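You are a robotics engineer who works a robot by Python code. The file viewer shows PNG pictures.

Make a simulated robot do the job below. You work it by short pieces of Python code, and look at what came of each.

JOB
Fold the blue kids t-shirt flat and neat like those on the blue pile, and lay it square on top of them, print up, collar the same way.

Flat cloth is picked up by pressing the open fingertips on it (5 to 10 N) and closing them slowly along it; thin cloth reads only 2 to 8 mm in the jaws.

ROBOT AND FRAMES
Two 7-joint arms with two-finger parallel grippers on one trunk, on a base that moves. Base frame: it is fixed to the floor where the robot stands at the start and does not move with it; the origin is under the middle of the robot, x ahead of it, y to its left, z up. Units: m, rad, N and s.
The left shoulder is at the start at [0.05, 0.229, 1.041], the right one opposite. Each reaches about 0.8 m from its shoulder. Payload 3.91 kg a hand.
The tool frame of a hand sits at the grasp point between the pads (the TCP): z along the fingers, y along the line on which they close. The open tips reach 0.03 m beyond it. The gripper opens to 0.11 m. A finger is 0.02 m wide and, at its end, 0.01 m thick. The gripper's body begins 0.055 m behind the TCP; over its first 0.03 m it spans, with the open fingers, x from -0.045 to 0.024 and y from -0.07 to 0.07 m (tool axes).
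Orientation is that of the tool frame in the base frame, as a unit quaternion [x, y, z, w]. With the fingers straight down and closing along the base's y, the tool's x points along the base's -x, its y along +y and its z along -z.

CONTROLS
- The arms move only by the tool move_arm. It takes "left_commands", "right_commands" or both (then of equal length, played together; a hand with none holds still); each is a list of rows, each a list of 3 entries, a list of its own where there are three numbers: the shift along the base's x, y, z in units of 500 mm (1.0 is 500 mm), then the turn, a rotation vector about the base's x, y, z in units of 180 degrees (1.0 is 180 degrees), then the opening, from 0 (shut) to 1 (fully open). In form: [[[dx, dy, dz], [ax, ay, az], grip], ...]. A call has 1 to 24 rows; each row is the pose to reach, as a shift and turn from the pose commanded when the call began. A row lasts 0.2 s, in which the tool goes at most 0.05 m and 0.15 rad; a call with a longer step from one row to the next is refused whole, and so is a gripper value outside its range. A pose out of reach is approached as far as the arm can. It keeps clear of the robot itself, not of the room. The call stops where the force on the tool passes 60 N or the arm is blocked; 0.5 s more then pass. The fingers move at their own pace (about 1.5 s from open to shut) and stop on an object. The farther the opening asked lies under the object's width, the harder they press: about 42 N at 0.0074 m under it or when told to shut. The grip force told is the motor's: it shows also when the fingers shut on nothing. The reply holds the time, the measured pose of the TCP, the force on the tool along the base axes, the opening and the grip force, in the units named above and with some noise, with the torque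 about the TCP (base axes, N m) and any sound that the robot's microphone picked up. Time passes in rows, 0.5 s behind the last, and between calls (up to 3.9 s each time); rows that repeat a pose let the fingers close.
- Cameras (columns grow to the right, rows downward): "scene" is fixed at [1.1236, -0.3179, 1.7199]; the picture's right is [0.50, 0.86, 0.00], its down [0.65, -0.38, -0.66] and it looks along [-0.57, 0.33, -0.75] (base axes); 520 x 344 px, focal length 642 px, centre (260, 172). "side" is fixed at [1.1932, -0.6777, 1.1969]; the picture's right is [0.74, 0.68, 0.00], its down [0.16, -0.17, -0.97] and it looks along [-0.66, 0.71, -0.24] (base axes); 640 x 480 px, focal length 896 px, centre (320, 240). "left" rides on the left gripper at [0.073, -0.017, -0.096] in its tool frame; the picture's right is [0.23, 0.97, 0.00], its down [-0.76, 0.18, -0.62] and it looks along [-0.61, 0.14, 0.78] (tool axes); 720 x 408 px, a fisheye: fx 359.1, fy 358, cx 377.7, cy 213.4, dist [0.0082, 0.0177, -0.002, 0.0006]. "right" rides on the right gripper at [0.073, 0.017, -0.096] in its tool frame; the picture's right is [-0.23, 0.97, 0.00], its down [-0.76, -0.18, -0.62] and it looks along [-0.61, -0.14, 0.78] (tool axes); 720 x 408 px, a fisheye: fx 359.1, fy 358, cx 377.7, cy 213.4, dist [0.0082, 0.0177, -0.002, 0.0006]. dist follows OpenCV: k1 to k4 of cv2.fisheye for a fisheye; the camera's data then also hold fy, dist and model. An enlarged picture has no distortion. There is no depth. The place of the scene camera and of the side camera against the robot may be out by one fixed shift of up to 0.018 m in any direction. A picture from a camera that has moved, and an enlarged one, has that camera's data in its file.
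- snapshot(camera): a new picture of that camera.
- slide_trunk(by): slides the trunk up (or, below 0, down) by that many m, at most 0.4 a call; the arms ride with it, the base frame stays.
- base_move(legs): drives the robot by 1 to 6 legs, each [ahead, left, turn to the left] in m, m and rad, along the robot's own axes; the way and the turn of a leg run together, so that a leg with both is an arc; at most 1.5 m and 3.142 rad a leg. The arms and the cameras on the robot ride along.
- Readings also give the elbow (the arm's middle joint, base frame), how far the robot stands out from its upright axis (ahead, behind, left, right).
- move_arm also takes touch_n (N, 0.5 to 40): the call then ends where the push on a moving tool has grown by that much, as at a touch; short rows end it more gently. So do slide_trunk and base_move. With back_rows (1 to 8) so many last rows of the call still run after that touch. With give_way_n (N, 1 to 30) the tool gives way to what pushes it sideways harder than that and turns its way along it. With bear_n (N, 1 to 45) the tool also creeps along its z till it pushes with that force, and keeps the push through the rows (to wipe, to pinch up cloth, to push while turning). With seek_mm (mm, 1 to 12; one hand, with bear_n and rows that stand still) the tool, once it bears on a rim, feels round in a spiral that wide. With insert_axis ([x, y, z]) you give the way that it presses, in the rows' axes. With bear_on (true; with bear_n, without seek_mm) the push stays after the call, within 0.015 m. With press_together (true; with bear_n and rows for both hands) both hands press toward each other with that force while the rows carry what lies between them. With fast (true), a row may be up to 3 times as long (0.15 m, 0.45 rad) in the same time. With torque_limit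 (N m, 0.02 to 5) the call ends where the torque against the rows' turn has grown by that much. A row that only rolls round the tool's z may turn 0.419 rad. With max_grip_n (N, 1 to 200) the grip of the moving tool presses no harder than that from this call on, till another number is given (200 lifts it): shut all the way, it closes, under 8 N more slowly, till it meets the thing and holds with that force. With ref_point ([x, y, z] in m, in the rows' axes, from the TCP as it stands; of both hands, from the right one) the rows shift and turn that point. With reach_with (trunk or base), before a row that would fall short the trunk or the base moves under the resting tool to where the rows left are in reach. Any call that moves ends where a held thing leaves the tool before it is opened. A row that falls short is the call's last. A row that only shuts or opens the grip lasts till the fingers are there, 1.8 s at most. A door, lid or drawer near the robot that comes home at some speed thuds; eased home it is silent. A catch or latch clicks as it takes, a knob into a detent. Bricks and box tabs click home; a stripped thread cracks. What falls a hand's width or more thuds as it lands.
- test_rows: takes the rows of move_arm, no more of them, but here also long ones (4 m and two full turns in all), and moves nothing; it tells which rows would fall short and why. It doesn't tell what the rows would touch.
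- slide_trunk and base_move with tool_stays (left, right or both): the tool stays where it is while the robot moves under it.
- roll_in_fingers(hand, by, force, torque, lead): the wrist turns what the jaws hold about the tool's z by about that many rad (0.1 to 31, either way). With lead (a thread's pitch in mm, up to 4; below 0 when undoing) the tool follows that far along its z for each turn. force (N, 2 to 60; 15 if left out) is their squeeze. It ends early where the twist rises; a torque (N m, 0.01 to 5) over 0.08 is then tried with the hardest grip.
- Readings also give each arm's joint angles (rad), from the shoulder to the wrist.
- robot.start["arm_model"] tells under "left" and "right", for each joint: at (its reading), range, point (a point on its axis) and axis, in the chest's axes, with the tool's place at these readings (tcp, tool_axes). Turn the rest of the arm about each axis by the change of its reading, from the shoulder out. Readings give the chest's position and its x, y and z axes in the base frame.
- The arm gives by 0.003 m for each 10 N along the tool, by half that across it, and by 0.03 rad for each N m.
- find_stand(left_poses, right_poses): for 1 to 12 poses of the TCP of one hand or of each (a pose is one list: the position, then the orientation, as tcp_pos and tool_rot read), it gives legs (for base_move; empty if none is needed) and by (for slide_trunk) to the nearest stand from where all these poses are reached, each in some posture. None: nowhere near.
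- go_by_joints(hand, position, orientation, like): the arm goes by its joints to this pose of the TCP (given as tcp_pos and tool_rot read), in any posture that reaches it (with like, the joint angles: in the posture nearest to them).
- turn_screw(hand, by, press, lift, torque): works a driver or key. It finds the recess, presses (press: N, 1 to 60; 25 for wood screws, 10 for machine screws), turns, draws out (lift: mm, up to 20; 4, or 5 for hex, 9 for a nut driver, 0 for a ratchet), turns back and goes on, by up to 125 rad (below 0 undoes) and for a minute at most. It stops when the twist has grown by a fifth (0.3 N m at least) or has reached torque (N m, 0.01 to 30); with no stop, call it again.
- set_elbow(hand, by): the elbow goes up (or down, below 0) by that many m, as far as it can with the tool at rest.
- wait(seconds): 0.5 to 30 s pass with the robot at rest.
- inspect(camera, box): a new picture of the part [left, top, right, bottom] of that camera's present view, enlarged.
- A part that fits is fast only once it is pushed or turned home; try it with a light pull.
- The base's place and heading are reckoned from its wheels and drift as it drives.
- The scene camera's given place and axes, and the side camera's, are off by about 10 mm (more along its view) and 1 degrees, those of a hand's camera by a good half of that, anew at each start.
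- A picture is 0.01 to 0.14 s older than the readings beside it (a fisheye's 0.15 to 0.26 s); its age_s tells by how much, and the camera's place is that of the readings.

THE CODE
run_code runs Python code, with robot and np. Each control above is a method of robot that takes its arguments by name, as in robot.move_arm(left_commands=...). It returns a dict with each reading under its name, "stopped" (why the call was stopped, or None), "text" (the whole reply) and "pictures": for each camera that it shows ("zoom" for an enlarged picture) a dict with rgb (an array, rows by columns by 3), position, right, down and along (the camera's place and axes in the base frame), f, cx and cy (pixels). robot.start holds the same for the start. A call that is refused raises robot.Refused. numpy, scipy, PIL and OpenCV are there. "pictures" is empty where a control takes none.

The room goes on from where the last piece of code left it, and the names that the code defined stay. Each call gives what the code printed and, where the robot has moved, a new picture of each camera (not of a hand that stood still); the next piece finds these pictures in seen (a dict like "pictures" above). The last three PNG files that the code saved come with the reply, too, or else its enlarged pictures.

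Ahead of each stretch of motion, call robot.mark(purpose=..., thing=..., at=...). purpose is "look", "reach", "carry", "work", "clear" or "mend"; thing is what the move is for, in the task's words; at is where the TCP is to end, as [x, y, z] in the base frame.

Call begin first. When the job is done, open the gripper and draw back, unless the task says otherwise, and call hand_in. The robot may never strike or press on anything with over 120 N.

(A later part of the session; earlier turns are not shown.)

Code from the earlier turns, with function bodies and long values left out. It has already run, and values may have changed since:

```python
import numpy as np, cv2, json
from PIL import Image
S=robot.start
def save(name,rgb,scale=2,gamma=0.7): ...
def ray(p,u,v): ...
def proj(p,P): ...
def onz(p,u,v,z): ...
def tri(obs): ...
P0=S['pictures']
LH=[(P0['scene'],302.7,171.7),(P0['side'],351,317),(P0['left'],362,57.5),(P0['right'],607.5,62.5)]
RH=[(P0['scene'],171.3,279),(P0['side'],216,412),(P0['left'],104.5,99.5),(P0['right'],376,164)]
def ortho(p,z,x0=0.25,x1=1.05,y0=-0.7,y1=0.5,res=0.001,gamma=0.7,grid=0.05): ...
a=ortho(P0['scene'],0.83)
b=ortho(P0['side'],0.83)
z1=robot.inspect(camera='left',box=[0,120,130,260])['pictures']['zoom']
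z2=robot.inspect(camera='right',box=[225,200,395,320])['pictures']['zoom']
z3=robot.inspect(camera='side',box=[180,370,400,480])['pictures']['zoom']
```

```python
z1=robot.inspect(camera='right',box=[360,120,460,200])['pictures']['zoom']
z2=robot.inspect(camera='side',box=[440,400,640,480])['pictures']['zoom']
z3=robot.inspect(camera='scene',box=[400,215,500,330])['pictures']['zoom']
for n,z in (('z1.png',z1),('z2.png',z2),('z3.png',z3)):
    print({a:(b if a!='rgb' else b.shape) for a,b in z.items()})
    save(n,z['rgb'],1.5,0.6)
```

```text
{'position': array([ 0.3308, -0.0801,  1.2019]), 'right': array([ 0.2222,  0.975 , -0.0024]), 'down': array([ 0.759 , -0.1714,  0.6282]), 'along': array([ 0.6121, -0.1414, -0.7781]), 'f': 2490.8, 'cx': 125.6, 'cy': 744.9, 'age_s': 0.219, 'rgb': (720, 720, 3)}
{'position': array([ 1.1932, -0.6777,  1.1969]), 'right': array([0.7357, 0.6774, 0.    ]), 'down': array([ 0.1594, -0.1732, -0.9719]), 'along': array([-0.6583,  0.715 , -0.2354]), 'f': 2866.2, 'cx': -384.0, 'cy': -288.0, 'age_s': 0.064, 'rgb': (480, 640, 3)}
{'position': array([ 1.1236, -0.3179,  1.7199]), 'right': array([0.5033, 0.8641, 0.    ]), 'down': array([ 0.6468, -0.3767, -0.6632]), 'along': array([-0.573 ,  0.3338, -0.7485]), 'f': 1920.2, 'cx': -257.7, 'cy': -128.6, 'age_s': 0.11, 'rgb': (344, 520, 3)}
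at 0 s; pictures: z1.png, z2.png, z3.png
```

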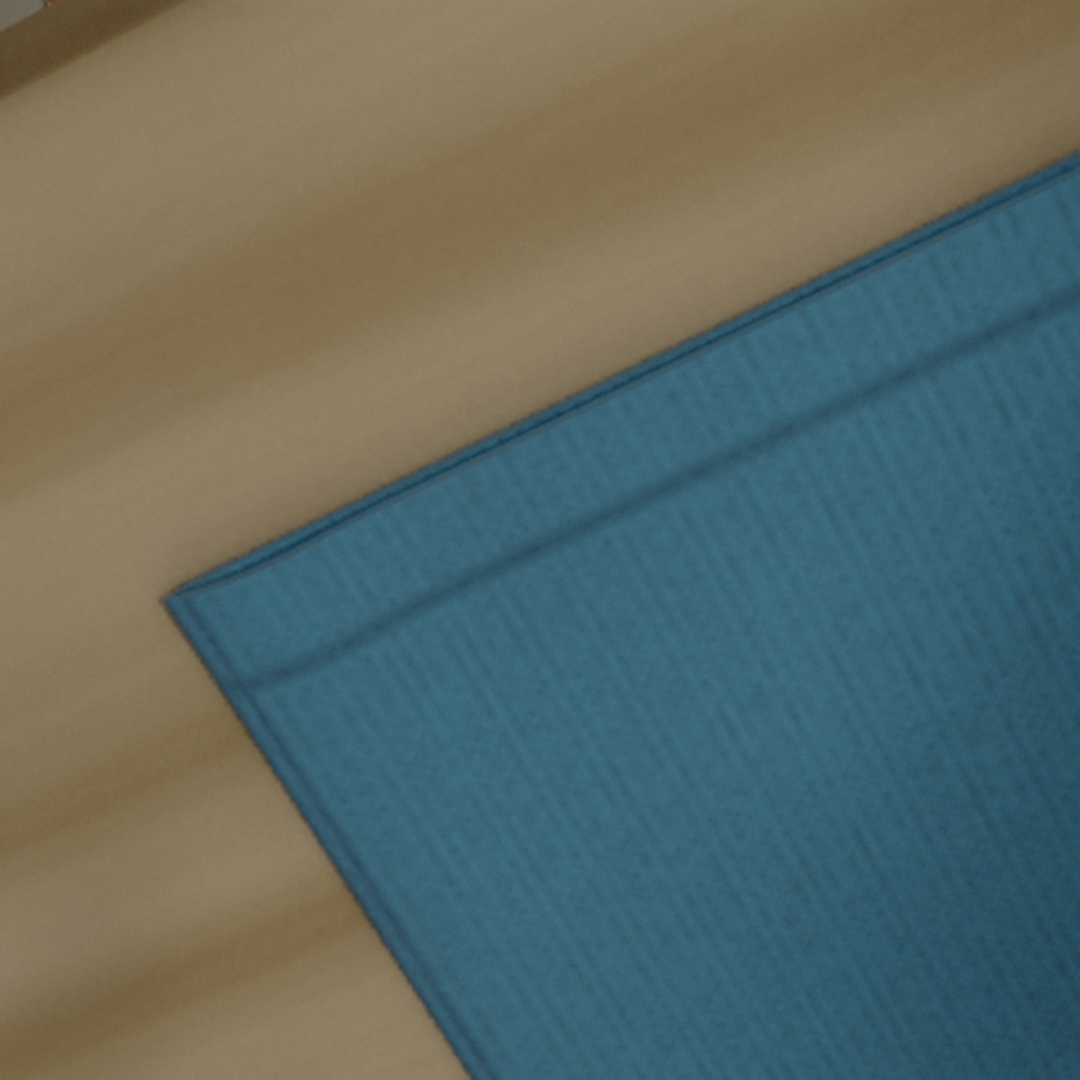

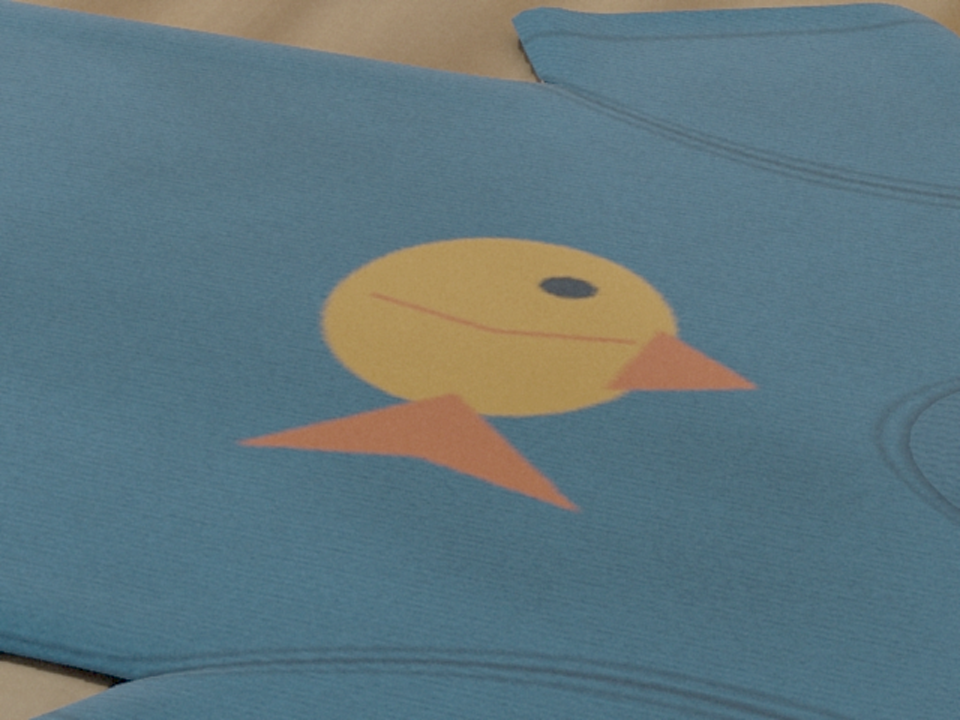

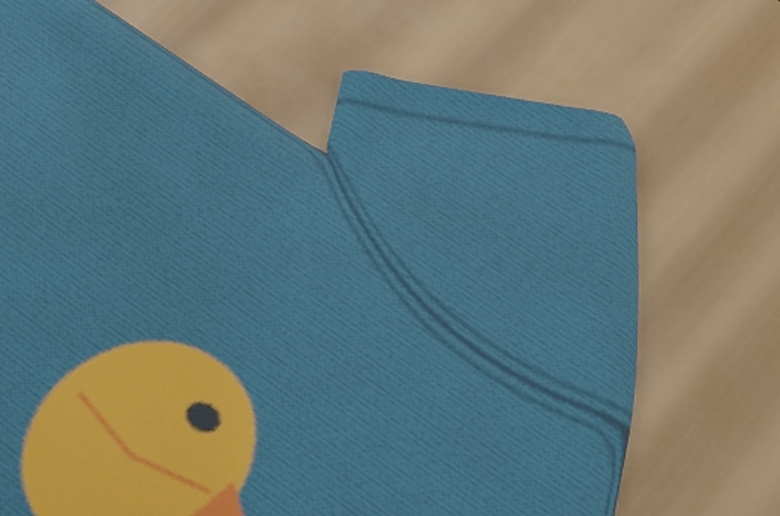

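```python
import time,os,shutil
print(os.cpu_count())
from scipy.spatial.transform import Rotation as Rot
def tipcorners(pos,q,w):
    R=Rot.from_quat(q).as_matrix(); out=[]
    for s in (-1,1):
        for y in (w/2,w/2+0.01):
            for x in (-0.01,0.01):
                out.append(np.array(pos)+R@np.array([x,s*y,0.03]))
    return np.array(out)
TL=tipcorners(S['left_tcp_pos'],S['left_tool_rot'],0.11);TR=tipcorners(S['right_tcp_pos'],S['right_tool_rot'],0.11)
def zoom(cam,box):
    return robot.inspect(camera=cam,box=[int(b) for b in box])['pictures']['zoom']
def gam(rgb,g=0.6): return (255*(rgb/255.)**g).astype(np.uint8)
tiles=[];ZZ={}
for cam,T in (('left',TL),('right',TR)):
    for i in (0,1):
        c=proj(P0[cam],T[4*i:4*i+4].mean(0))
        z=zoom(cam,[c[0]-45,c[1]-45,c[0]+45,c[1]+45]);ZZ[cam,i]=z
        im=gam(z['rgb']).copy()
        for uv in proj(z,T[4*i:4*i+4]): cv2.circle(im,(int(uv[0]),int(uv[1])),4,(255,0,0),-1)
        print(cam,i,proj(z,T[4*i:4*i+4]).round(0).tolist(),z['f'])
        tiles.append(im)
Image.fromarray(np.vstack([np.hstack(tiles[:2]),np.hstack(tiles[2:])])).save('t1.png')
tiles=[]
for cam in ('scene','side'):
    for n,T in (('L',TL),('R',TR)):
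        c=proj(P0[cam],T.mean(0))
        z=zoom(cam,[c[0]-75,c[1]-50,c[0]+75,c[1]+50]);ZZ[cam,n]=z
        im=gam(z['rgb']).copy()
        for uv in proj(z,T): cv2.circle(im,(int(uv[0]),int(uv[1])),2,(255,0,0),-1)
        print(cam,n,proj(z,np.array([T[:4].mean(0),T[4:].mean(0)])).round(0).tolist(),z['f'],im.shape)
        t=np.zeros((480,640,3),np.uint8);t[:im.shape[0],:im.shape[1]]=im;tiles.append(t)
Image.fromarray(np.vstack([np.hstack(tiles[:2]),np.hstack(tiles[2:])])).save('t2.png')
```

```text
2
left 0 [[481.0, 544.0], [477.0, 250.0], [317.0, 512.0], [298.0, 212.0]] 2253.9
left 1 [[197.0, 480.0], [338.0, 222.0], [339.0, 507.0], [491.0, 254.0]] 2452.9
right 0 [[531.0, 483.0], [389.0, 224.0], [389.0, 511.0], [236.0, 257.0]] 2449.2
right 1 [[248.0, 547.0], [253.0, 252.0], [412.0, 515.0], [431.0, 213.0]] 2241.4
scene L [[155.0, 215.0], [361.0, 134.0]] 2208.2 (344, 520, 3)
scene R [[133.0, 221.0], [386.0, 130.0]] 2208.2 (344, 520, 3)
side L [[189.0, 265.0], [447.0, 223.0]] 3821.6 (480, 640, 3)
side R [[122.0, 263.0], [509.0, 222.0]] 3821.6 (480, 640, 3)
at 0 s; pictures: t1.png, t2.png
```

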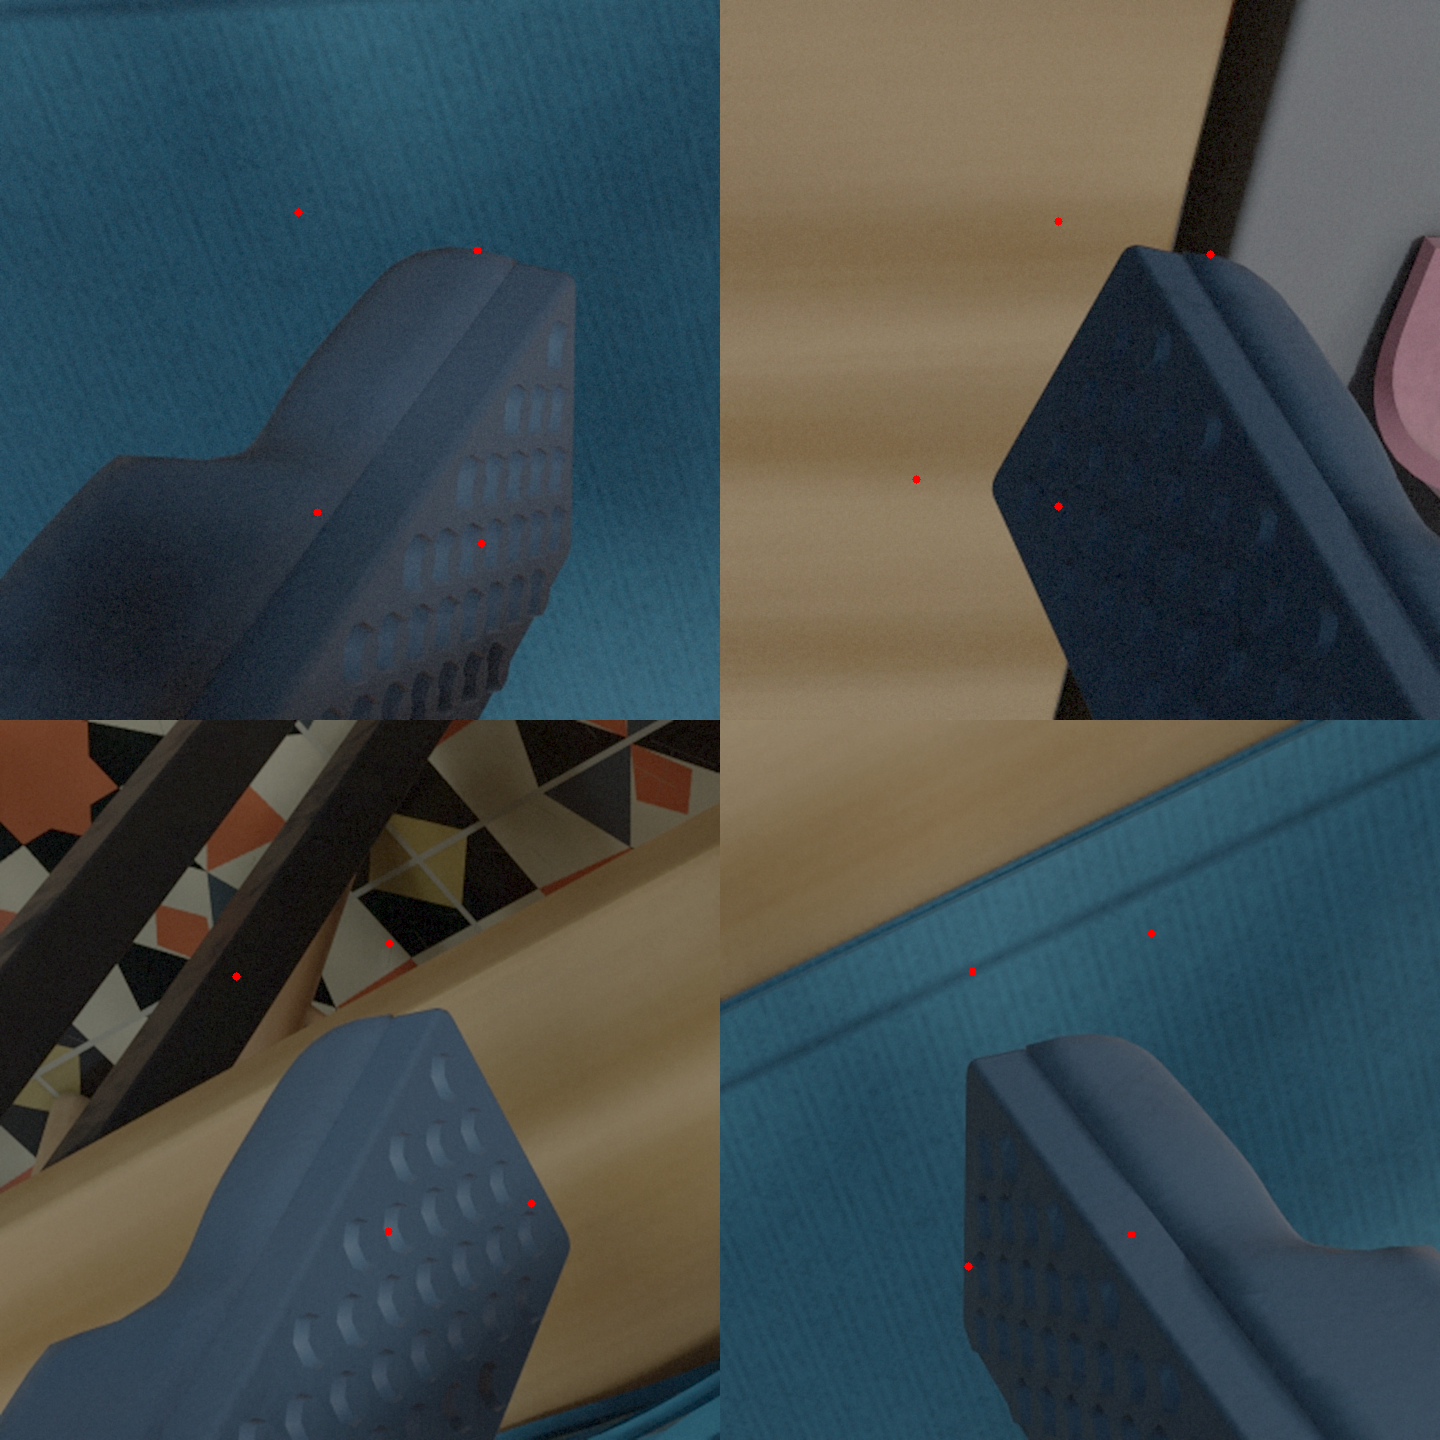

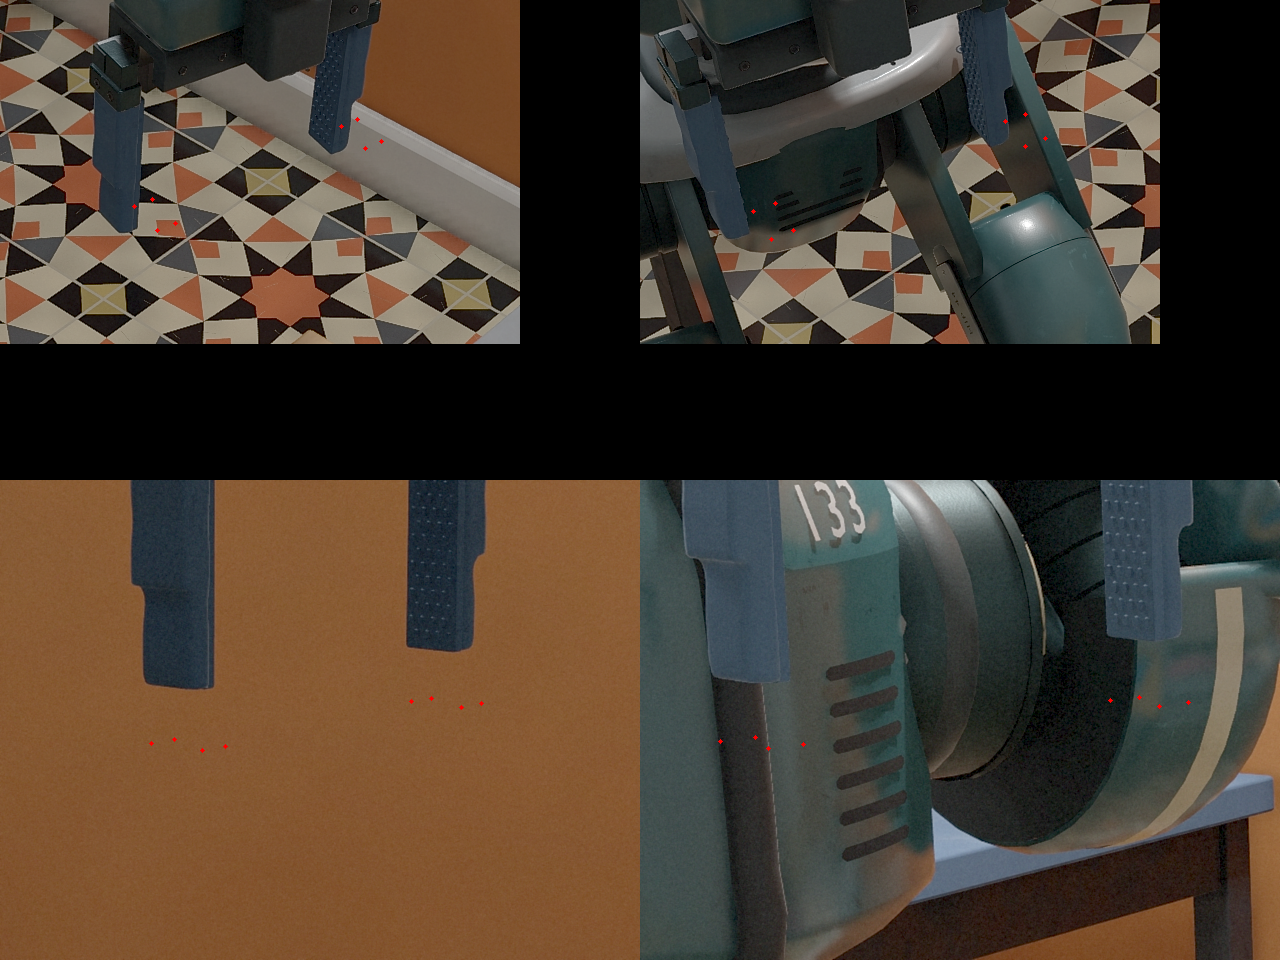

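```python
feats={'LH':dict(scene=(302.7,171.7),side=(351,317),left=(362,57.5),right=(607.5,62.5)),
'RH':dict(scene=(171.3,279),side=(216,412),left=(104.5,99.5),right=(376,164)),
'SL':dict(scene=(423,231),side=(547,333),left=(403,239),right=(645,194)),
'TT':dict(scene=(328,336),side=(490,422),left=(221,246),right=(503,257)),
'EYE':dict(scene=(391,308),side=(558,390),left=(293,265)),
'TC':dict(scene=(338,108),side=(368,275))}
ZF={};rows=[]
for n,d in feats.items():
    row=[]
    for cam in ('scene','side','left','right'):
        t=np.zeros((250,250,3),np.uint8)
        if cam in d:
            u,v=d[cam]; h=30
            H,W=P0[cam]['rgb'].shape[:2]
            z=zoom(cam,[max(0,u-h),max(0,v-h),min(W,u+h),min(H,v+h)])
            o,dd=ray(P0[cam],u,v); c=proj(z,o+dd)
            x0,y0=int(c[0])-62,int(c[1])-62
            M=np.float32([[2,0,-2*x0],[0,2,-2*y0]])
            t=cv2.warpAffine(gam(z['rgb']),M,(250,250),flags=cv2.INTER_CUBIC)
            ZF[n,cam]=(z,x0,y0)
            cv2.putText(t,n+cam,(2,12),0,0.45,(255,255,0),1)
            cv2.rectangle(t,(0,0),(249,249),(0,0,0),1)
        row.append(t)
    rows.append(np.hstack(row))
Image.fromarray(np.vstack(rows)).save('f.png')
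```

```text
at 0 s; pictures: f.png
```

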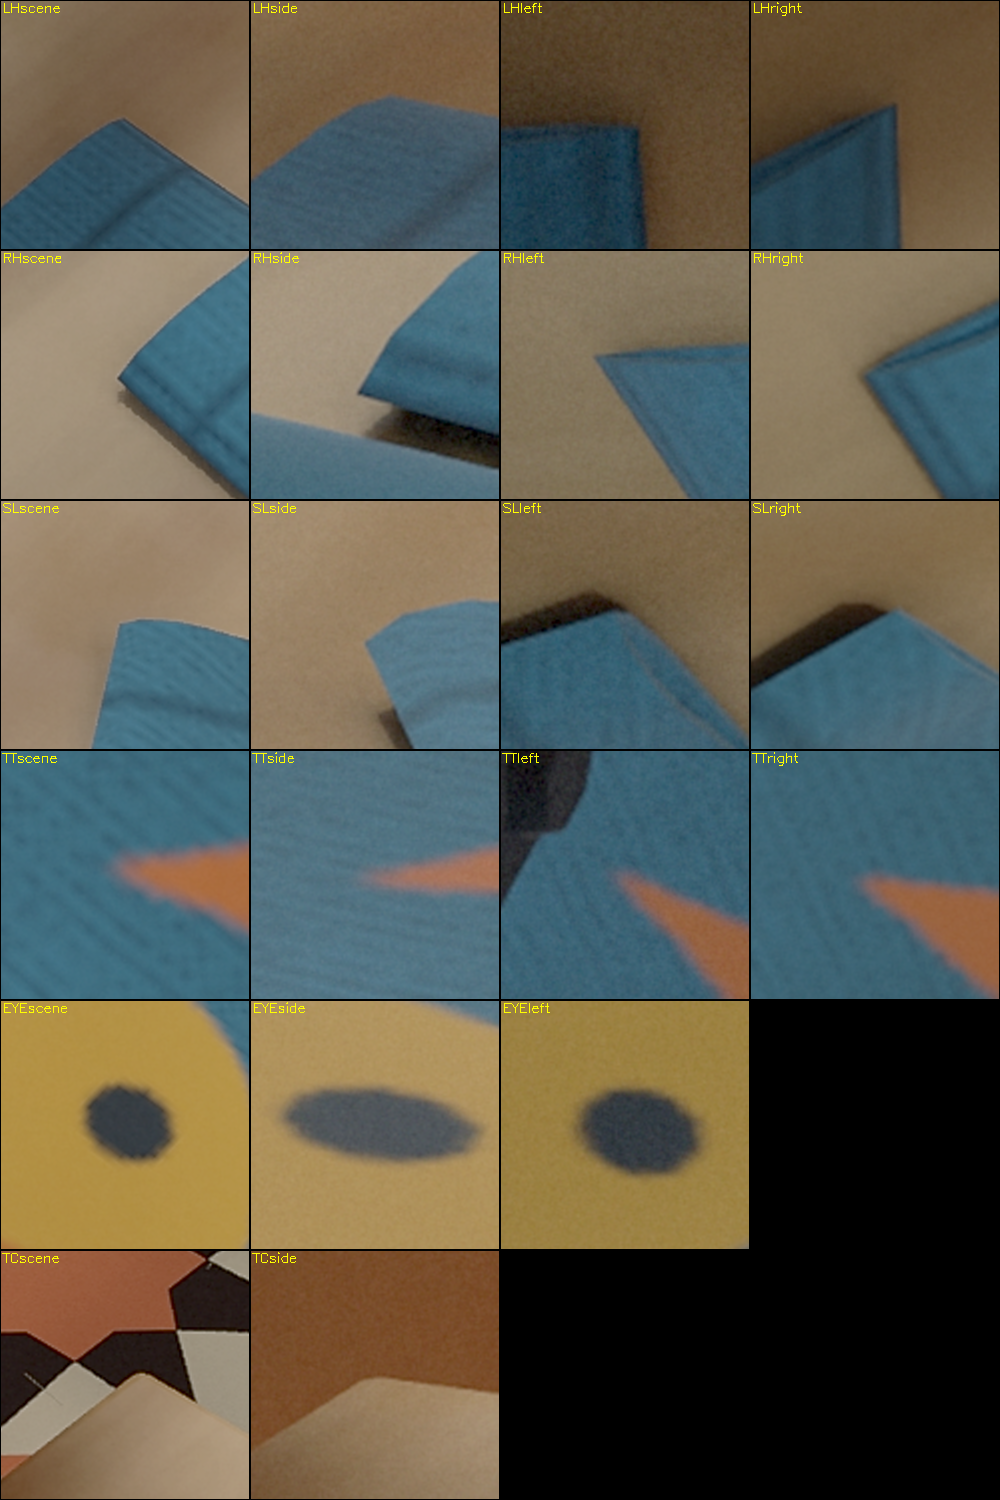

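```python
from scipy.optimize import least_squares
pk={'LH':dict(scene=(123,118),side=(395-250,98),left=(638-500,128),right=(896-750,103)),
'RH':dict(scene=(118,378-250),side=(358-250,393-250),left=(595-500,356-250),right=(864-750,376-250)),
'SL':dict(scene=(120,624-500),side=(365-250,642-500),left=(621-500,610-500),right=(899-750,610-500)),
'TT':dict(scene=(110,866-750),side=(355-250,878-750),left=(610-500,869-750),right=(855-750,879-750)),
'EYE':dict(scene=(128,122),side=(380-250,125),left=(639-500,131)),
'TC':dict(scene=(143,1370-1250),side=(372-250,1376-1250))}
def camdir(z,u,v):
    d=np.array([(u-z['cx'])/z['f'],(v-z['cy'])/z['f'],1.]);return d/np.linalg.norm(d)
def Rcam(p): return np.stack([p['right'],p['down'],p['along']],1)
OBS=[]
for n,d in pk.items():
    for cam,(u,v) in d.items():
        z,x0,y0=ZF[n,cam]; OBS.append((n,cam,camdir(z,x0+u/2,y0+v/2),0.0008))
FT=[('left',0,(0.01,-0.055),(576,277)),('left',0,(-0.01,-0.055),(571,552)),('left',1,(0.01,0.055),(413,243)),('left',1,(-0.01,0.055),(271,488)),
('right',0,(0.01,-0.055),(445,287)),('right',0,(-0.01,-0.055),(571,525)),('right',1,(0.01,0.055),(248,341)),('right',1,(-0.01,0.055),(245,615))]
FX=[('scene','L',-1,(120,216)),('scene','L',1,(330,137)),('scene','R',-1,(93,224)),('scene','R',1,(350,131)),
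('side','L',-1,(179,204)),('side','L',1,(441,168)),('side','R',-1,(108,200)),('side','R',1,(503,156))]
cams=['scene','side','left','right'];names=list(pk)
HP={'left':(np.array(S['left_tcp_pos']),Rot.from_quat(S['left_tool_rot']).as_matrix()),'right':(np.array(S['right_tcp_pos']),Rot.from_quat(S['right_tool_rot']).as_matrix())}
def unpack(x):
    C={c:x[6*i:6*i+6] for i,c in enumerate(cams)};Hh={'left':x[24:30],'right':x[30:36]}
    return C,Hh,x[36],{n:x[37+3*i:40+3*i] for i,n in enumerate(names)}
def campose(c,C,Hh):
    R=Rcam(P0[c]);o=P0[c]['position']+R@C[c][:3];R=R@Rot.from_rotvec(C[c][3:]).as_matrix()
    if c in Hh:
        D=Rot.from_rotvec(Hh[c][3:]).as_matrix();o=HP[c][0]+Hh[c][:3]+D@(o-HP[c][0]);R=D@R
    return o,R
def handpt(h,Hh,loc):
    return HP[h][0]+Hh[h][:3]+Rot.from_rotvec(Hh[h][3:]).as_matrix()@HP[h][1]@np.array(loc)
def res(x):
    C,Hh,zt,PT=unpack(x);r=[]
    def e(c,X,d,s):
        o,R=campose(c,C,Hh);w=R.T@(X-o);r.extend((w/np.linalg.norm(w)-d)/s)
    for n,c,d,s in OBS: e(c,PT[n],d,s)
    for c,i,(fx,fy),(u,v) in FT: e(c,handpt(c,Hh,(fx,fy,0.03)),camdir(ZZ[c,i],u,v),0.003)
    for c,h,s,(u,v) in FX: e(c,handpt({'L':'left','R':'right'}[h],Hh,(0,s*0.06,0.03)),camdir(ZZ[c,h],u,v),0.0012)
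    for c in cams:
        r.extend(C[c][:3]/(0.013 if c in('scene','side') else 0.004));r.extend(C[c][3:]/(0.012 if c in('scene','side') else 0.007))
    for h in Hh: r.extend(Hh[h][:3]/0.0025);r.extend(Hh[h][3:]/0.005)
    for n,dz in dict(LH=0.003,RH=0.003,SL=0.004,TT=0.005,EYE=0.005,TC=0).items(): r.append((PT[n][2]-zt-dz)/0.001)
    return np.array(r)
x0=np.r_[np.zeros(36),0.8,np.concatenate([onz(P0['scene'],*feats[n]['scene'],0.8) for n in names])]
sol=least_squares(res,x0);C,Hh,zt,PT=unpack(sol.x)
print(sol.cost,zt,np.sqrt(np.linalg.inv(sol.jac.T@sol.jac)[36,36]));print(C,Hh,PT)
CC={c:C[c].copy() for c in cams}
def fix(p,cam):
    q=dict(p);R=Rcam(p);q['position']=np.array(p['position'])+R@CC[cam][:3];R=R@Rot.from_rotvec(CC[cam][3:]).as_matrix()
    q['right'],q['down'],q['along']=R[:,0],R[:,1],R[:,2];return q
d=PT['LH']-PT['RH'];print(np.linalg.norm(d),np.degrees(np.arctan2(-d[0],d[1])))
```

```text
12.80052769661288 0.8009099225777887 0.0024524497338828015
{'scene': array([ 0.0031,  0.0005,  0.0137,  0.0039,  0.0127, -0.0032]), 'side': array([ 0.0024,  0.0041,  0.0063, -0.0113, -0.0004, -0.0002]), 'left': array([-0.0041, -0.0005, -0.0019,  0.0013, -0.0061, -0.0044]), 'right': array([-0.001 , -0.0028, -0.0047,  0.0044, -0.0027, -0.005 ])} {'left': array([-0.0007, -0.0011,  0.0002, -0.006 ,  0.0006,  0.0026]), 'right': array([ 0.001 ,  0.0006,  0.0004,  0.0023,  0.0023, -0.0033])} {'LH': array([0.4643, 0.1811, 0.8034]), 'RH': array([ 0.5567, -0.1377,  0.8039]), 'SL': array([0.6898, 0.285 , 0.8058]), 'TT': array([0.7704, 0.0264, 0.8058]), 'EYE': array([0.7823, 0.1423, 0.8057]), 'TC': array([0.3524, 0.3465, 0.8009])}
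0.33187194552189037 16.1738642047238
at 0 s; pictures: none, as the robot has not moved
```

```python
ZT=0.801
TH=np.radians(16.0); UA=np.array([np.cos(TH),np.sin(TH),0]); VA=np.array([-np.sin(TH),np.cos(TH),0]); ZA=np.array([0,0,1.])
ORG=np.array([0.5105,0.0217,0.])
def W(u,v,z): return ORG+np.multiply.outer(u,UA)+np.multiply.outer(v,VA)+np.multiply.outer(z,ZA)
def UV(P): d=np.asarray(P)-ORG; return np.stack([d@UA,d@VA,d[...,2]],-1)
def orth(p,z,u0=-0.1,u1=0.55,v0=-0.6,v1=0.35,res=0.001,g=0.6,grid=0.05):
    us=np.arange(u1,u0,-res); vs=np.arange(v1,v0,-res)
    U,V=np.meshgrid(us,vs,indexing='ij')
    uv=proj(p,W(U,V,np.full_like(U,z))).astype(np.float32)
    im=gam(cv2.remap(p['rgb'],uv[...,0],uv[...,1],cv2.INTER_CUBIC),g)
    if grid:
        ov=im.copy()
        xs=np.arange(np.ceil(u0/grid-1e-6)*grid,u1,grid);ys=np.arange(np.ceil(v0/grid-1e-6)*grid,v1,grid)
        for x in xs: r=int(round((u1-x)/res)); cv2.line(ov,(0,r),(im.shape[1],r),(255,255,255),1)
        for y in ys: c=int(round((v1-y)/res)); cv2.line(ov,(c,0),(c,im.shape[0]),(255,255,255),1)
        im=cv2.addWeighted(im,0.78,ov,0.22,0)
        for x in xs: r=int(round((u1-x)/res)); cv2.putText(im,'%.2f'%x,(2,r-2),0,0.4,(255,255,0),1)
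        for y in ys: c=int(round((v1-y)/res)); cv2.putText(im,'%.2f'%y,(c+2,12),0,0.4,(255,255,0),1)
    return im
F0={c:fix(P0[c],c) for c in cams}
Image.fromarray(np.vstack([orth(F0['scene'],0.805),orth(F0['side'],0.805)])).save('o1.png')
zl=fix(zoom('left',[0,120,130,260]),'left');zr=fix(zoom('right',[225,200,395,320]),'right');zs=fix(zoom('side',[60,400,350,480]),'side')
print('eye',UV(tri([(zl,545/1.5,720/1.5),(zr,667/1.5,773/1.5),(F0['side'],258,475)])[0]),tri([(zl,545/1.5,720/1.5),(zr,667/1.5,773/1.5),(F0['side'],258,475)])[1])
print('tail',UV(tri([(zl,140/1.5,443/1.5),(zr,328/1.5,574/1.5),(F0['side'],123,457)])[0]))
print('corner',UV(tri([(zl,390/1.5,337/1.5),(zr,583/1.5,352/1.5),(F0['side'],170,409),(F0['scene'],122,315)])[0]))
Image.fromarray(np.hstack([orth(zl,0.855,-0.02,0.3,-0.56,-0.22,0.0005),orth(zr,0.855,-0.02,0.3,-0.56,-0.22,0.0005)])).save('o2.png')
```

```text
eye [ 0.1537 -0.3392  0.859 ] [0.0016, 0.0012, 0.0007]
tail [ 0.0488 -0.3654  0.8609]
corner [ 0.024  -0.2737  0.8561]
at 0 s; pictures: o1.png, o2.png
```

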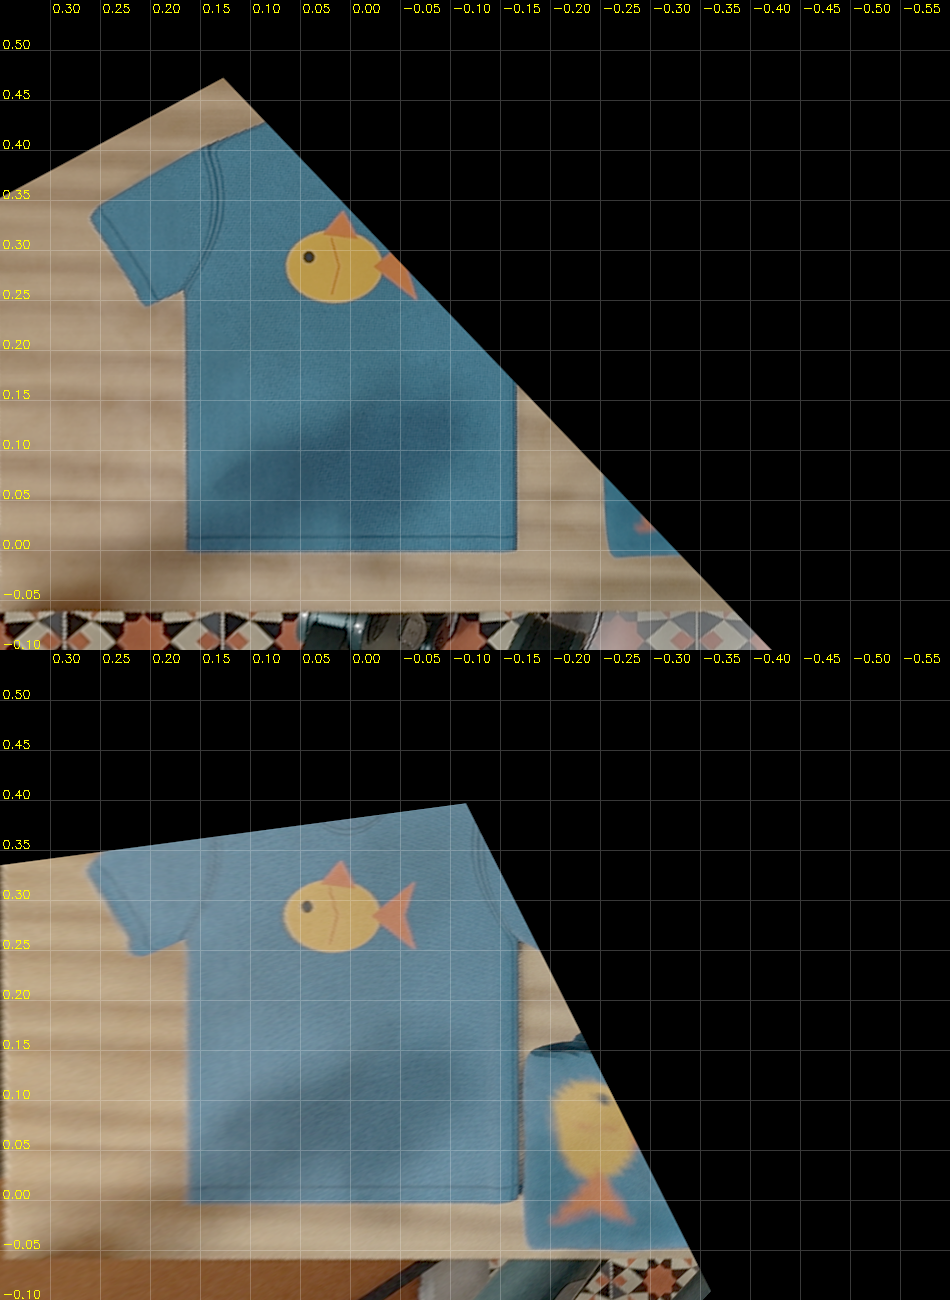

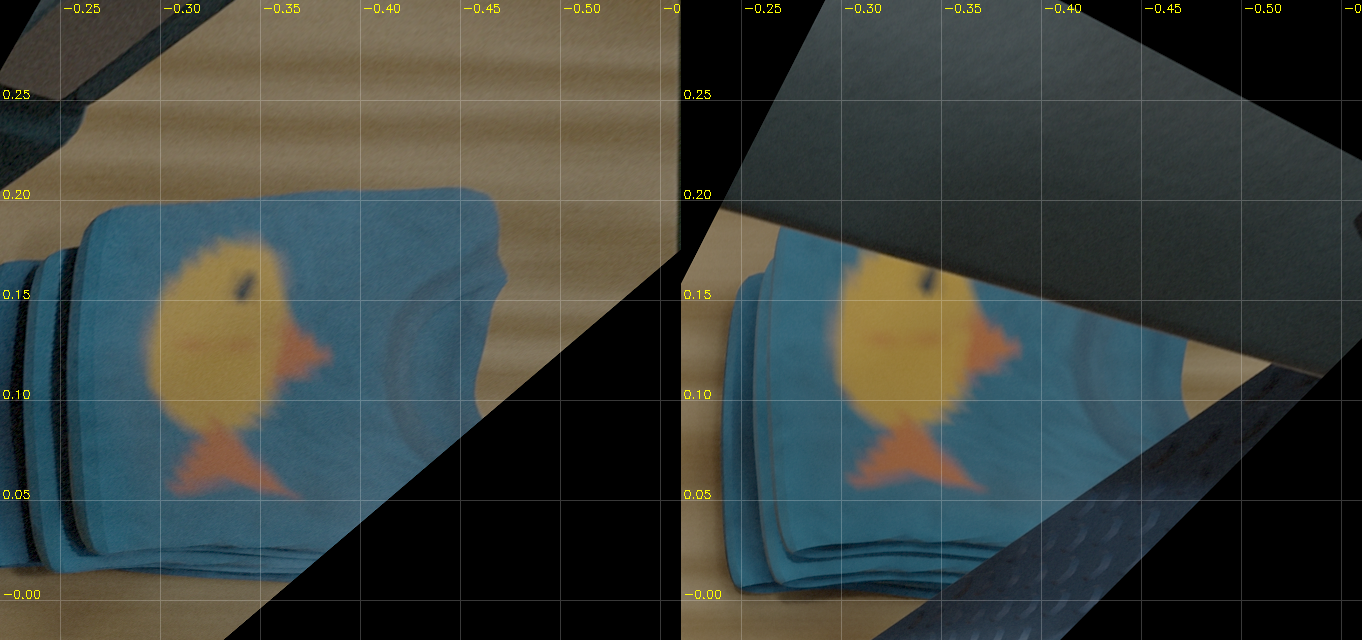

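```python
AM=S['arm_model']
def rotm(a,t):
    K=np.array([[0,-a[2],a[1]],[a[2],0,-a[0]],[-a[1],a[0],0]]);return np.eye(3)+np.sin(t)*K+(1-np.cos(t))*K@K
MOD={h:dict(at=np.array(m['at']),rng=np.array(m['range']),pt=np.array(m['point']),ax=np.array(m['axis'])/np.linalg.norm(m['axis'],axis=1)[:,None],tcp=np.array(m['tcp']),R=Rot.from_matrix(np.array(m['tool_axes']).T).as_matrix()) for h,m in AM.items()}
def fk(h,q):
    m=MOD[h];R=np.eye(3);t=np.zeros(3);pts=[];axs=[]
    for i in range(7):
        pts.append(R@m['pt'][i]+t);axs.append(R@m['ax'][i])
        Ri=rotm(m['ax'][i],q[i]-m['at'][i]);t=R@(m['pt'][i]-Ri@m['pt'][i])+t;R=R@Ri
    return R@m['tcp']+t,R@m['R'],np.array(pts),np.array(axs)
def ik(h,p,Rt,q0,it=60):
    m=MOD[h];q=np.array(q0,float);mid=m['rng'].mean(1);half=(m['rng'][:,1]-m['rng'][:,0])/2
    for k in range(it):
        x,R,pts,axs=fk(h,q)
        e=np.r_[p-x,0.3*Rot.from_matrix(Rt@R.T).as_rotvec()]
        J=np.vstack([np.cross(axs,x-pts).T,0.3*axs.T])
        Ji=J.T@np.linalg.inv(J@J.T+1e-4*np.eye(6))
        g=-((q-mid)/half)**5*0.15
        dq=Ji@e+((np.eye(7)-Ji@J)@g if k<it-8 else 0)
        dq*=min(1,0.3/max(1e-9,np.abs(dq).max()))
        q=np.clip(q+dq,m['rng'][:,0]+0.03,m['rng'][:,1]-0.03)
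    x,R,pts,axs=fk(h,q)
    return q,np.linalg.norm(np.r_[p-x,0.3*Rot.from_matrix(Rt@R.T).as_rotvec()])
RD=np.diag([-1.,1,-1])
def Rz(a): return rotm(np.array([0,0,1.]),np.radians(a))
def Ruv(yaw=0,roll=0,pitch=0):
    # tool in the shirt frame. roll>0: wrist leans to +v ; pitch>0: wrist leans to -u
    return rotm(np.array([1.,0,0]),-np.radians(roll))@rotm(np.array([0,1.,0]),-np.radians(pitch))@Rz(yaw)@RD
def segd(a,b,c,d):
    t=np.linspace(0,1,9)[:,None];A=a+(b-a)*t;B=c+(d-c)*t
    return np.linalg.norm(A[:,None]-B[None],axis=2).min()
def links(h,q):
    x,R,pts,_=fk(h,q);return [(pts[1],pts[3]),(pts[3],pts[5]),(pts[5],x-R[:,2]*0.06)]
def evalstand(st,path,q0=None,verbose=False):
    u,v,hd,zc=st;Rb=Rz(hd);o=np.array([u,v,zc]);qs=dict(q0 or {h:MOD[h]['at'] for h in MOD});worst=[0,9,9,9,9]
    for pose in path:
        for h in ('left','right'):
            tip,Rt=pose[h];p=np.array(tip)-0.03*Rt[:,2]
            qs[h],e=ik(h,Rb.T@(p-o),Rb.T@Rt,qs[h],30);worst[0]=max(worst[0],e);worst[1]=min(worst[1],qs[h][3])
            mg=np.minimum(qs[h]-MOD[h]['rng'][:,0],MOD[h]['rng'][:,1]-qs[h]);worst[2]=min(worst[2],mg.min())
        L=links('left',qs['left']);Rr=links('right',qs['right'])
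        d=min(segd(*a,*b) for a in L for b in Rr);worst[3]=min(worst[3],d)
        dc=min(segd(*a,np.array([0,0,-0.2]),np.array([0,0,0.1])) for a in L[1:]+Rr[1:]);worst[4]=min(worst[4],dc)
        if verbose: print(qs['left'].round(2),qs['right'].round(2),round(d,3),round(dc,3))
    return np.round(worst,3),qs
def foldpath(sg,pitch=(15,0)):
    out=[]
    for s,h,roll in ((0,0,0),(-0.17,0.19,0),(-0.06,0.07,30),(0.01,0.01,40)):
        v=sg*(0.09+s)
        out.append({'left':((0.40,v,ZT+h),Ruv(0,sg*roll,pitch[0])),'right':((0.015,v,ZT+h),Ruv(0,sg*roll,pitch[1]))})
    return out
for sg in (1,-1):
  for hd in (-30,-45,-60):
    for v in (0.0,0.1,0.2,0.3):
        vv=v if sg>0 else v-0.15
        print(sg,hd,round(vv,2),evalstand((-0.28,vv,hd,1.08),foldpath(sg))[0])
print(shutil.which('gcc'),shutil.which('cc'))
```

```text
1 -30 0.0 [0.298 1.079 0.03  0.214 0.304]
1 -30 0.1 [0.156 0.563 0.03  0.187 0.284]
1 -30 0.2 [0.876 0.065 0.03  0.092 0.294]
1 -30 0.3 [0.116 0.383 0.202 0.24  0.3  ]
1 -45 0.0 [0.378 1.202 0.03  0.222 0.29 ]
1 -45 0.1 [0.248 1.114 0.03  0.208 0.29 ]
1 -45 0.2 [0.116 0.49  0.03  0.207 0.283]
1 -45 0.3 [0.82  0.065 0.03  0.06  0.292]
1 -60 0.0 [0.433 1.406 0.03  0.162 0.194]
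1 -60 0.1 [0.327 1.383 0.03  0.224 0.298]
1 -60 0.2 [0.207 1.063 0.03  0.221 0.299]
1 -60 0.3 [0.098 0.204 0.03  0.24  0.302]
-1 -30 -0.15 [0.26  1.041 0.03  0.183 0.28 ]
-1 -30 -0.05 [0.116 0.554 0.03  0.198 0.279]
-1 -30 0.05 [0.046 0.079 0.044 0.179 0.272]
-1 -30 0.15 [0.899 0.065 0.03  0.049 0.301]
-1 -45 -0.15 [0.311 1.065 0.03  0.191 0.247]
-1 -45 -0.05 [0.194 1.113 0.03  0.2   0.257]
-1 -45 0.05 [0.068 0.467 0.03  0.181 0.266]
-1 -45 0.15 [0.058 0.065 0.03  0.214 0.284]
-1 -60 -0.15 [0.325 1.055 0.03  0.204 0.217]
-1 -60 -0.05 [0.241 1.22  0.03  0.19  0.227]
-1 -60 0.05 [0.149 1.058 0.03  0.177 0.25 ]
-1 -60 0.15 [0.048 0.065 0.03  0.193 0.273]
None None
at 0 s; pictures: none, as the robot has not moved
```

```python
print(evalstand((-0.28,0.2,-45,1.08),foldpath(1),verbose=True)[0])
print(evalstand((-0.28,0.05,-45,1.08),foldpath(-1),verbose=True)[0])
for h in MOD: print(MOD[h]['rng'].round(2).tolist())
try:
    import numba; print('numba')
except Exception as e: print(e)
```

```text
[ 1.58  0.95 -1.8   1.4   1.36 -1.27  1.3 ] [ 1.68 -0.19 -1.83  1.69 -1.5   1.28 -2.07] 0.253 0.308
[ 1.78  0.26 -1.59  0.49  1.42 -1.63  0.99] [ 1.95  0.23 -1.61  1.62 -1.2   1.6  -2.54] 0.267 0.393
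[ 1.39  1.11 -1.4   1.53  1.41 -1.    1.29] [ 1.94 -0.35 -1.85  1.65 -1.46  1.63 -2.  ] 0.207 0.283
[ 1.07  1.35 -1.32  1.63  1.58 -0.62  1.08] [ 1.45 -0.37 -1.84  1.44 -1.86  1.98 -1.89] 0.25 0.304
[0.116 0.49  0.03  0.207 0.283]
[ 1.58  0.86 -1.8   1.32  1.37 -1.28  1.3 ] [ 1.68 -0.11 -1.85  1.71 -1.5   1.27 -2.12] 0.275 0.322
[ 1.92  1.32 -1.61  1.6   1.44 -1.74  1.02] [ 2.22 -0.37 -1.5   1.4  -0.97  1.43 -2.06] 0.181 0.266
[ 1.69  0.71 -1.87  1.18  1.31 -1.79  1.15] [ 1.54  0.05 -1.6   1.75 -1.26  1.14 -2.31] 0.275 0.32
[ 1.44  0.24 -1.79  0.47  1.14 -1.79  0.91] [ 1.21  0.25 -1.46  1.65 -1.32  1.25 -2.65] 0.259 0.361
[0.068 0.467 0.03  0.181 0.266]
[[-1.15, 2.97], [-0.4, 2.57], [-2.57, 2.57], [0.03, 2.51], [-2.86, 2.86], [-2.01, 2.01], [-3.0, 3.0]]
[[-1.15, 2.97], [-0.4, 2.57], [-2.57, 2.57], [0.03, 2.51], [-2.86, 2.86], [-2.01, 2.01], [-3.0, 3.0]]
No module named 'numba'
at 0 s; pictures: none, as the robot has not moved
```

```python
def foldpath(sg,pitch=(20,0)):
    out=[]
    pts=((0,0,0),(-0.17,0.19,25),(-0.06,0.07,35),(0.025,0.01,38)) if sg>0 else ((0,0,0),(-0.14,0.15,25),(-0.06,0.07,35),(0.02,0.01,38))
    for s,h,roll in pts:
        v=sg*(0.09+s)
        out.append({'left':((0.40,v,ZT+h),Ruv(0,sg*roll,pitch[0])),'right':((0.015,v,ZT+h),Ruv(0,sg*roll,pitch[1]))})
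    return out
t=time.time()
for sg in (1,-1):
  R_=[]
  for hd in (-10,-20,-30,-40):
    for v in (0.1,0.15,0.2,0.25,0.3,0.35):
      for zc in (1.04,1.12):
        vv=v if sg>0 else v-0.3
        w=evalstand((-0.27,vv,hd,zc),foldpath(sg))[0]
        if w[0]<0.01: R_.append((sg,hd,round(vv,2),zc,w))
  for r in R_: print(r)
print(time.time()-t)
```

```text
(1, -20, 0.2, 1.12, array([0.002, 0.132, 0.058, 0.197, 0.284]))
(1, -30, 0.25, 1.12, array([0.   , 0.393, 0.056, 0.224, 0.281]))
(1, -40, 0.3, 1.04, array([0.002, 0.134, 0.064, 0.217, 0.281]))
(1, -40, 0.3, 1.12, array([0.   , 0.504, 0.054, 0.24 , 0.284]))
(-1, -10, -0.15, 1.04, array([0.   , 0.611, 0.172, 0.127, 0.285]))
(-1, -10, -0.15, 1.12, array([0.   , 0.341, 0.157, 0.151, 0.285]))
(-1, -20, -0.1, 1.04, array([0.   , 0.767, 0.172, 0.14 , 0.279]))
(-1, -20, -0.1, 1.12, array([0.   , 0.593, 0.156, 0.165, 0.284]))
(-1, -20, -0.05, 1.04, array([0.   , 0.201, 0.163, 0.17 , 0.283]))
(-1, -30, -0.1, 1.04, array([0.006, 1.106, 0.03 , 0.119, 0.268]))
(-1, -30, -0.05, 1.04, array([0.   , 0.868, 0.174, 0.15 , 0.276]))
(-1, -30, -0.05, 1.12, array([0.   , 0.72 , 0.158, 0.174, 0.28 ]))
(-1, -30, 0.0, 1.04, array([0.   , 0.457, 0.22 , 0.185, 0.285]))
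(-1, -40, -0.05, 1.04, array([0.004, 1.173, 0.03 , 0.121, 0.264]))
(-1, -40, 0.0, 1.04, array([0.   , 0.934, 0.12 , 0.157, 0.279]))
(-1, -40, 0.0, 1.12, array([0.   , 0.799, 0.155, 0.18 , 0.282]))
(-1, -40, 0.05, 1.04, array([0.   , 0.554, 0.151, 0.197, 0.288]))
(-1, -40, 0.05, 1.12, array([0.   , 0.135, 0.1  , 0.218, 0.288]))
4.58107852935791
at 0 s; pictures: none, as the robot has not moved
```

```python
za=fix(zoom('side',[0,200,260,480]),'side');zb=fix(zoom('scene',[0,0,260,300]),'scene')
def drawrings(z,sc=2):
    im=cv2.resize(gam(z['rgb'],0.55),None,fx=sc,fy=sc,interpolation=cv2.INTER_CUBIC)
    for zz,col in ((0.8,(255,255,0)),(0.65,(0,255,0)),(0.45,(255,0,255))):
        box=np.array([[0.12,0.2,zz],[0.12,-0.2,zz],[-0.12,-0.2,zz],[-0.12,0.2,zz]])
        cv2.polylines(im,[(proj(z,box)*sc).astype(np.int32)],True,col,1)
    return im
Image.fromarray(drawrings(za)).save('a.png');Image.fromarray(drawrings(zb,2.5)).save('b.png')
```

```text
at 0 s; pictures: a.png, b.png
```

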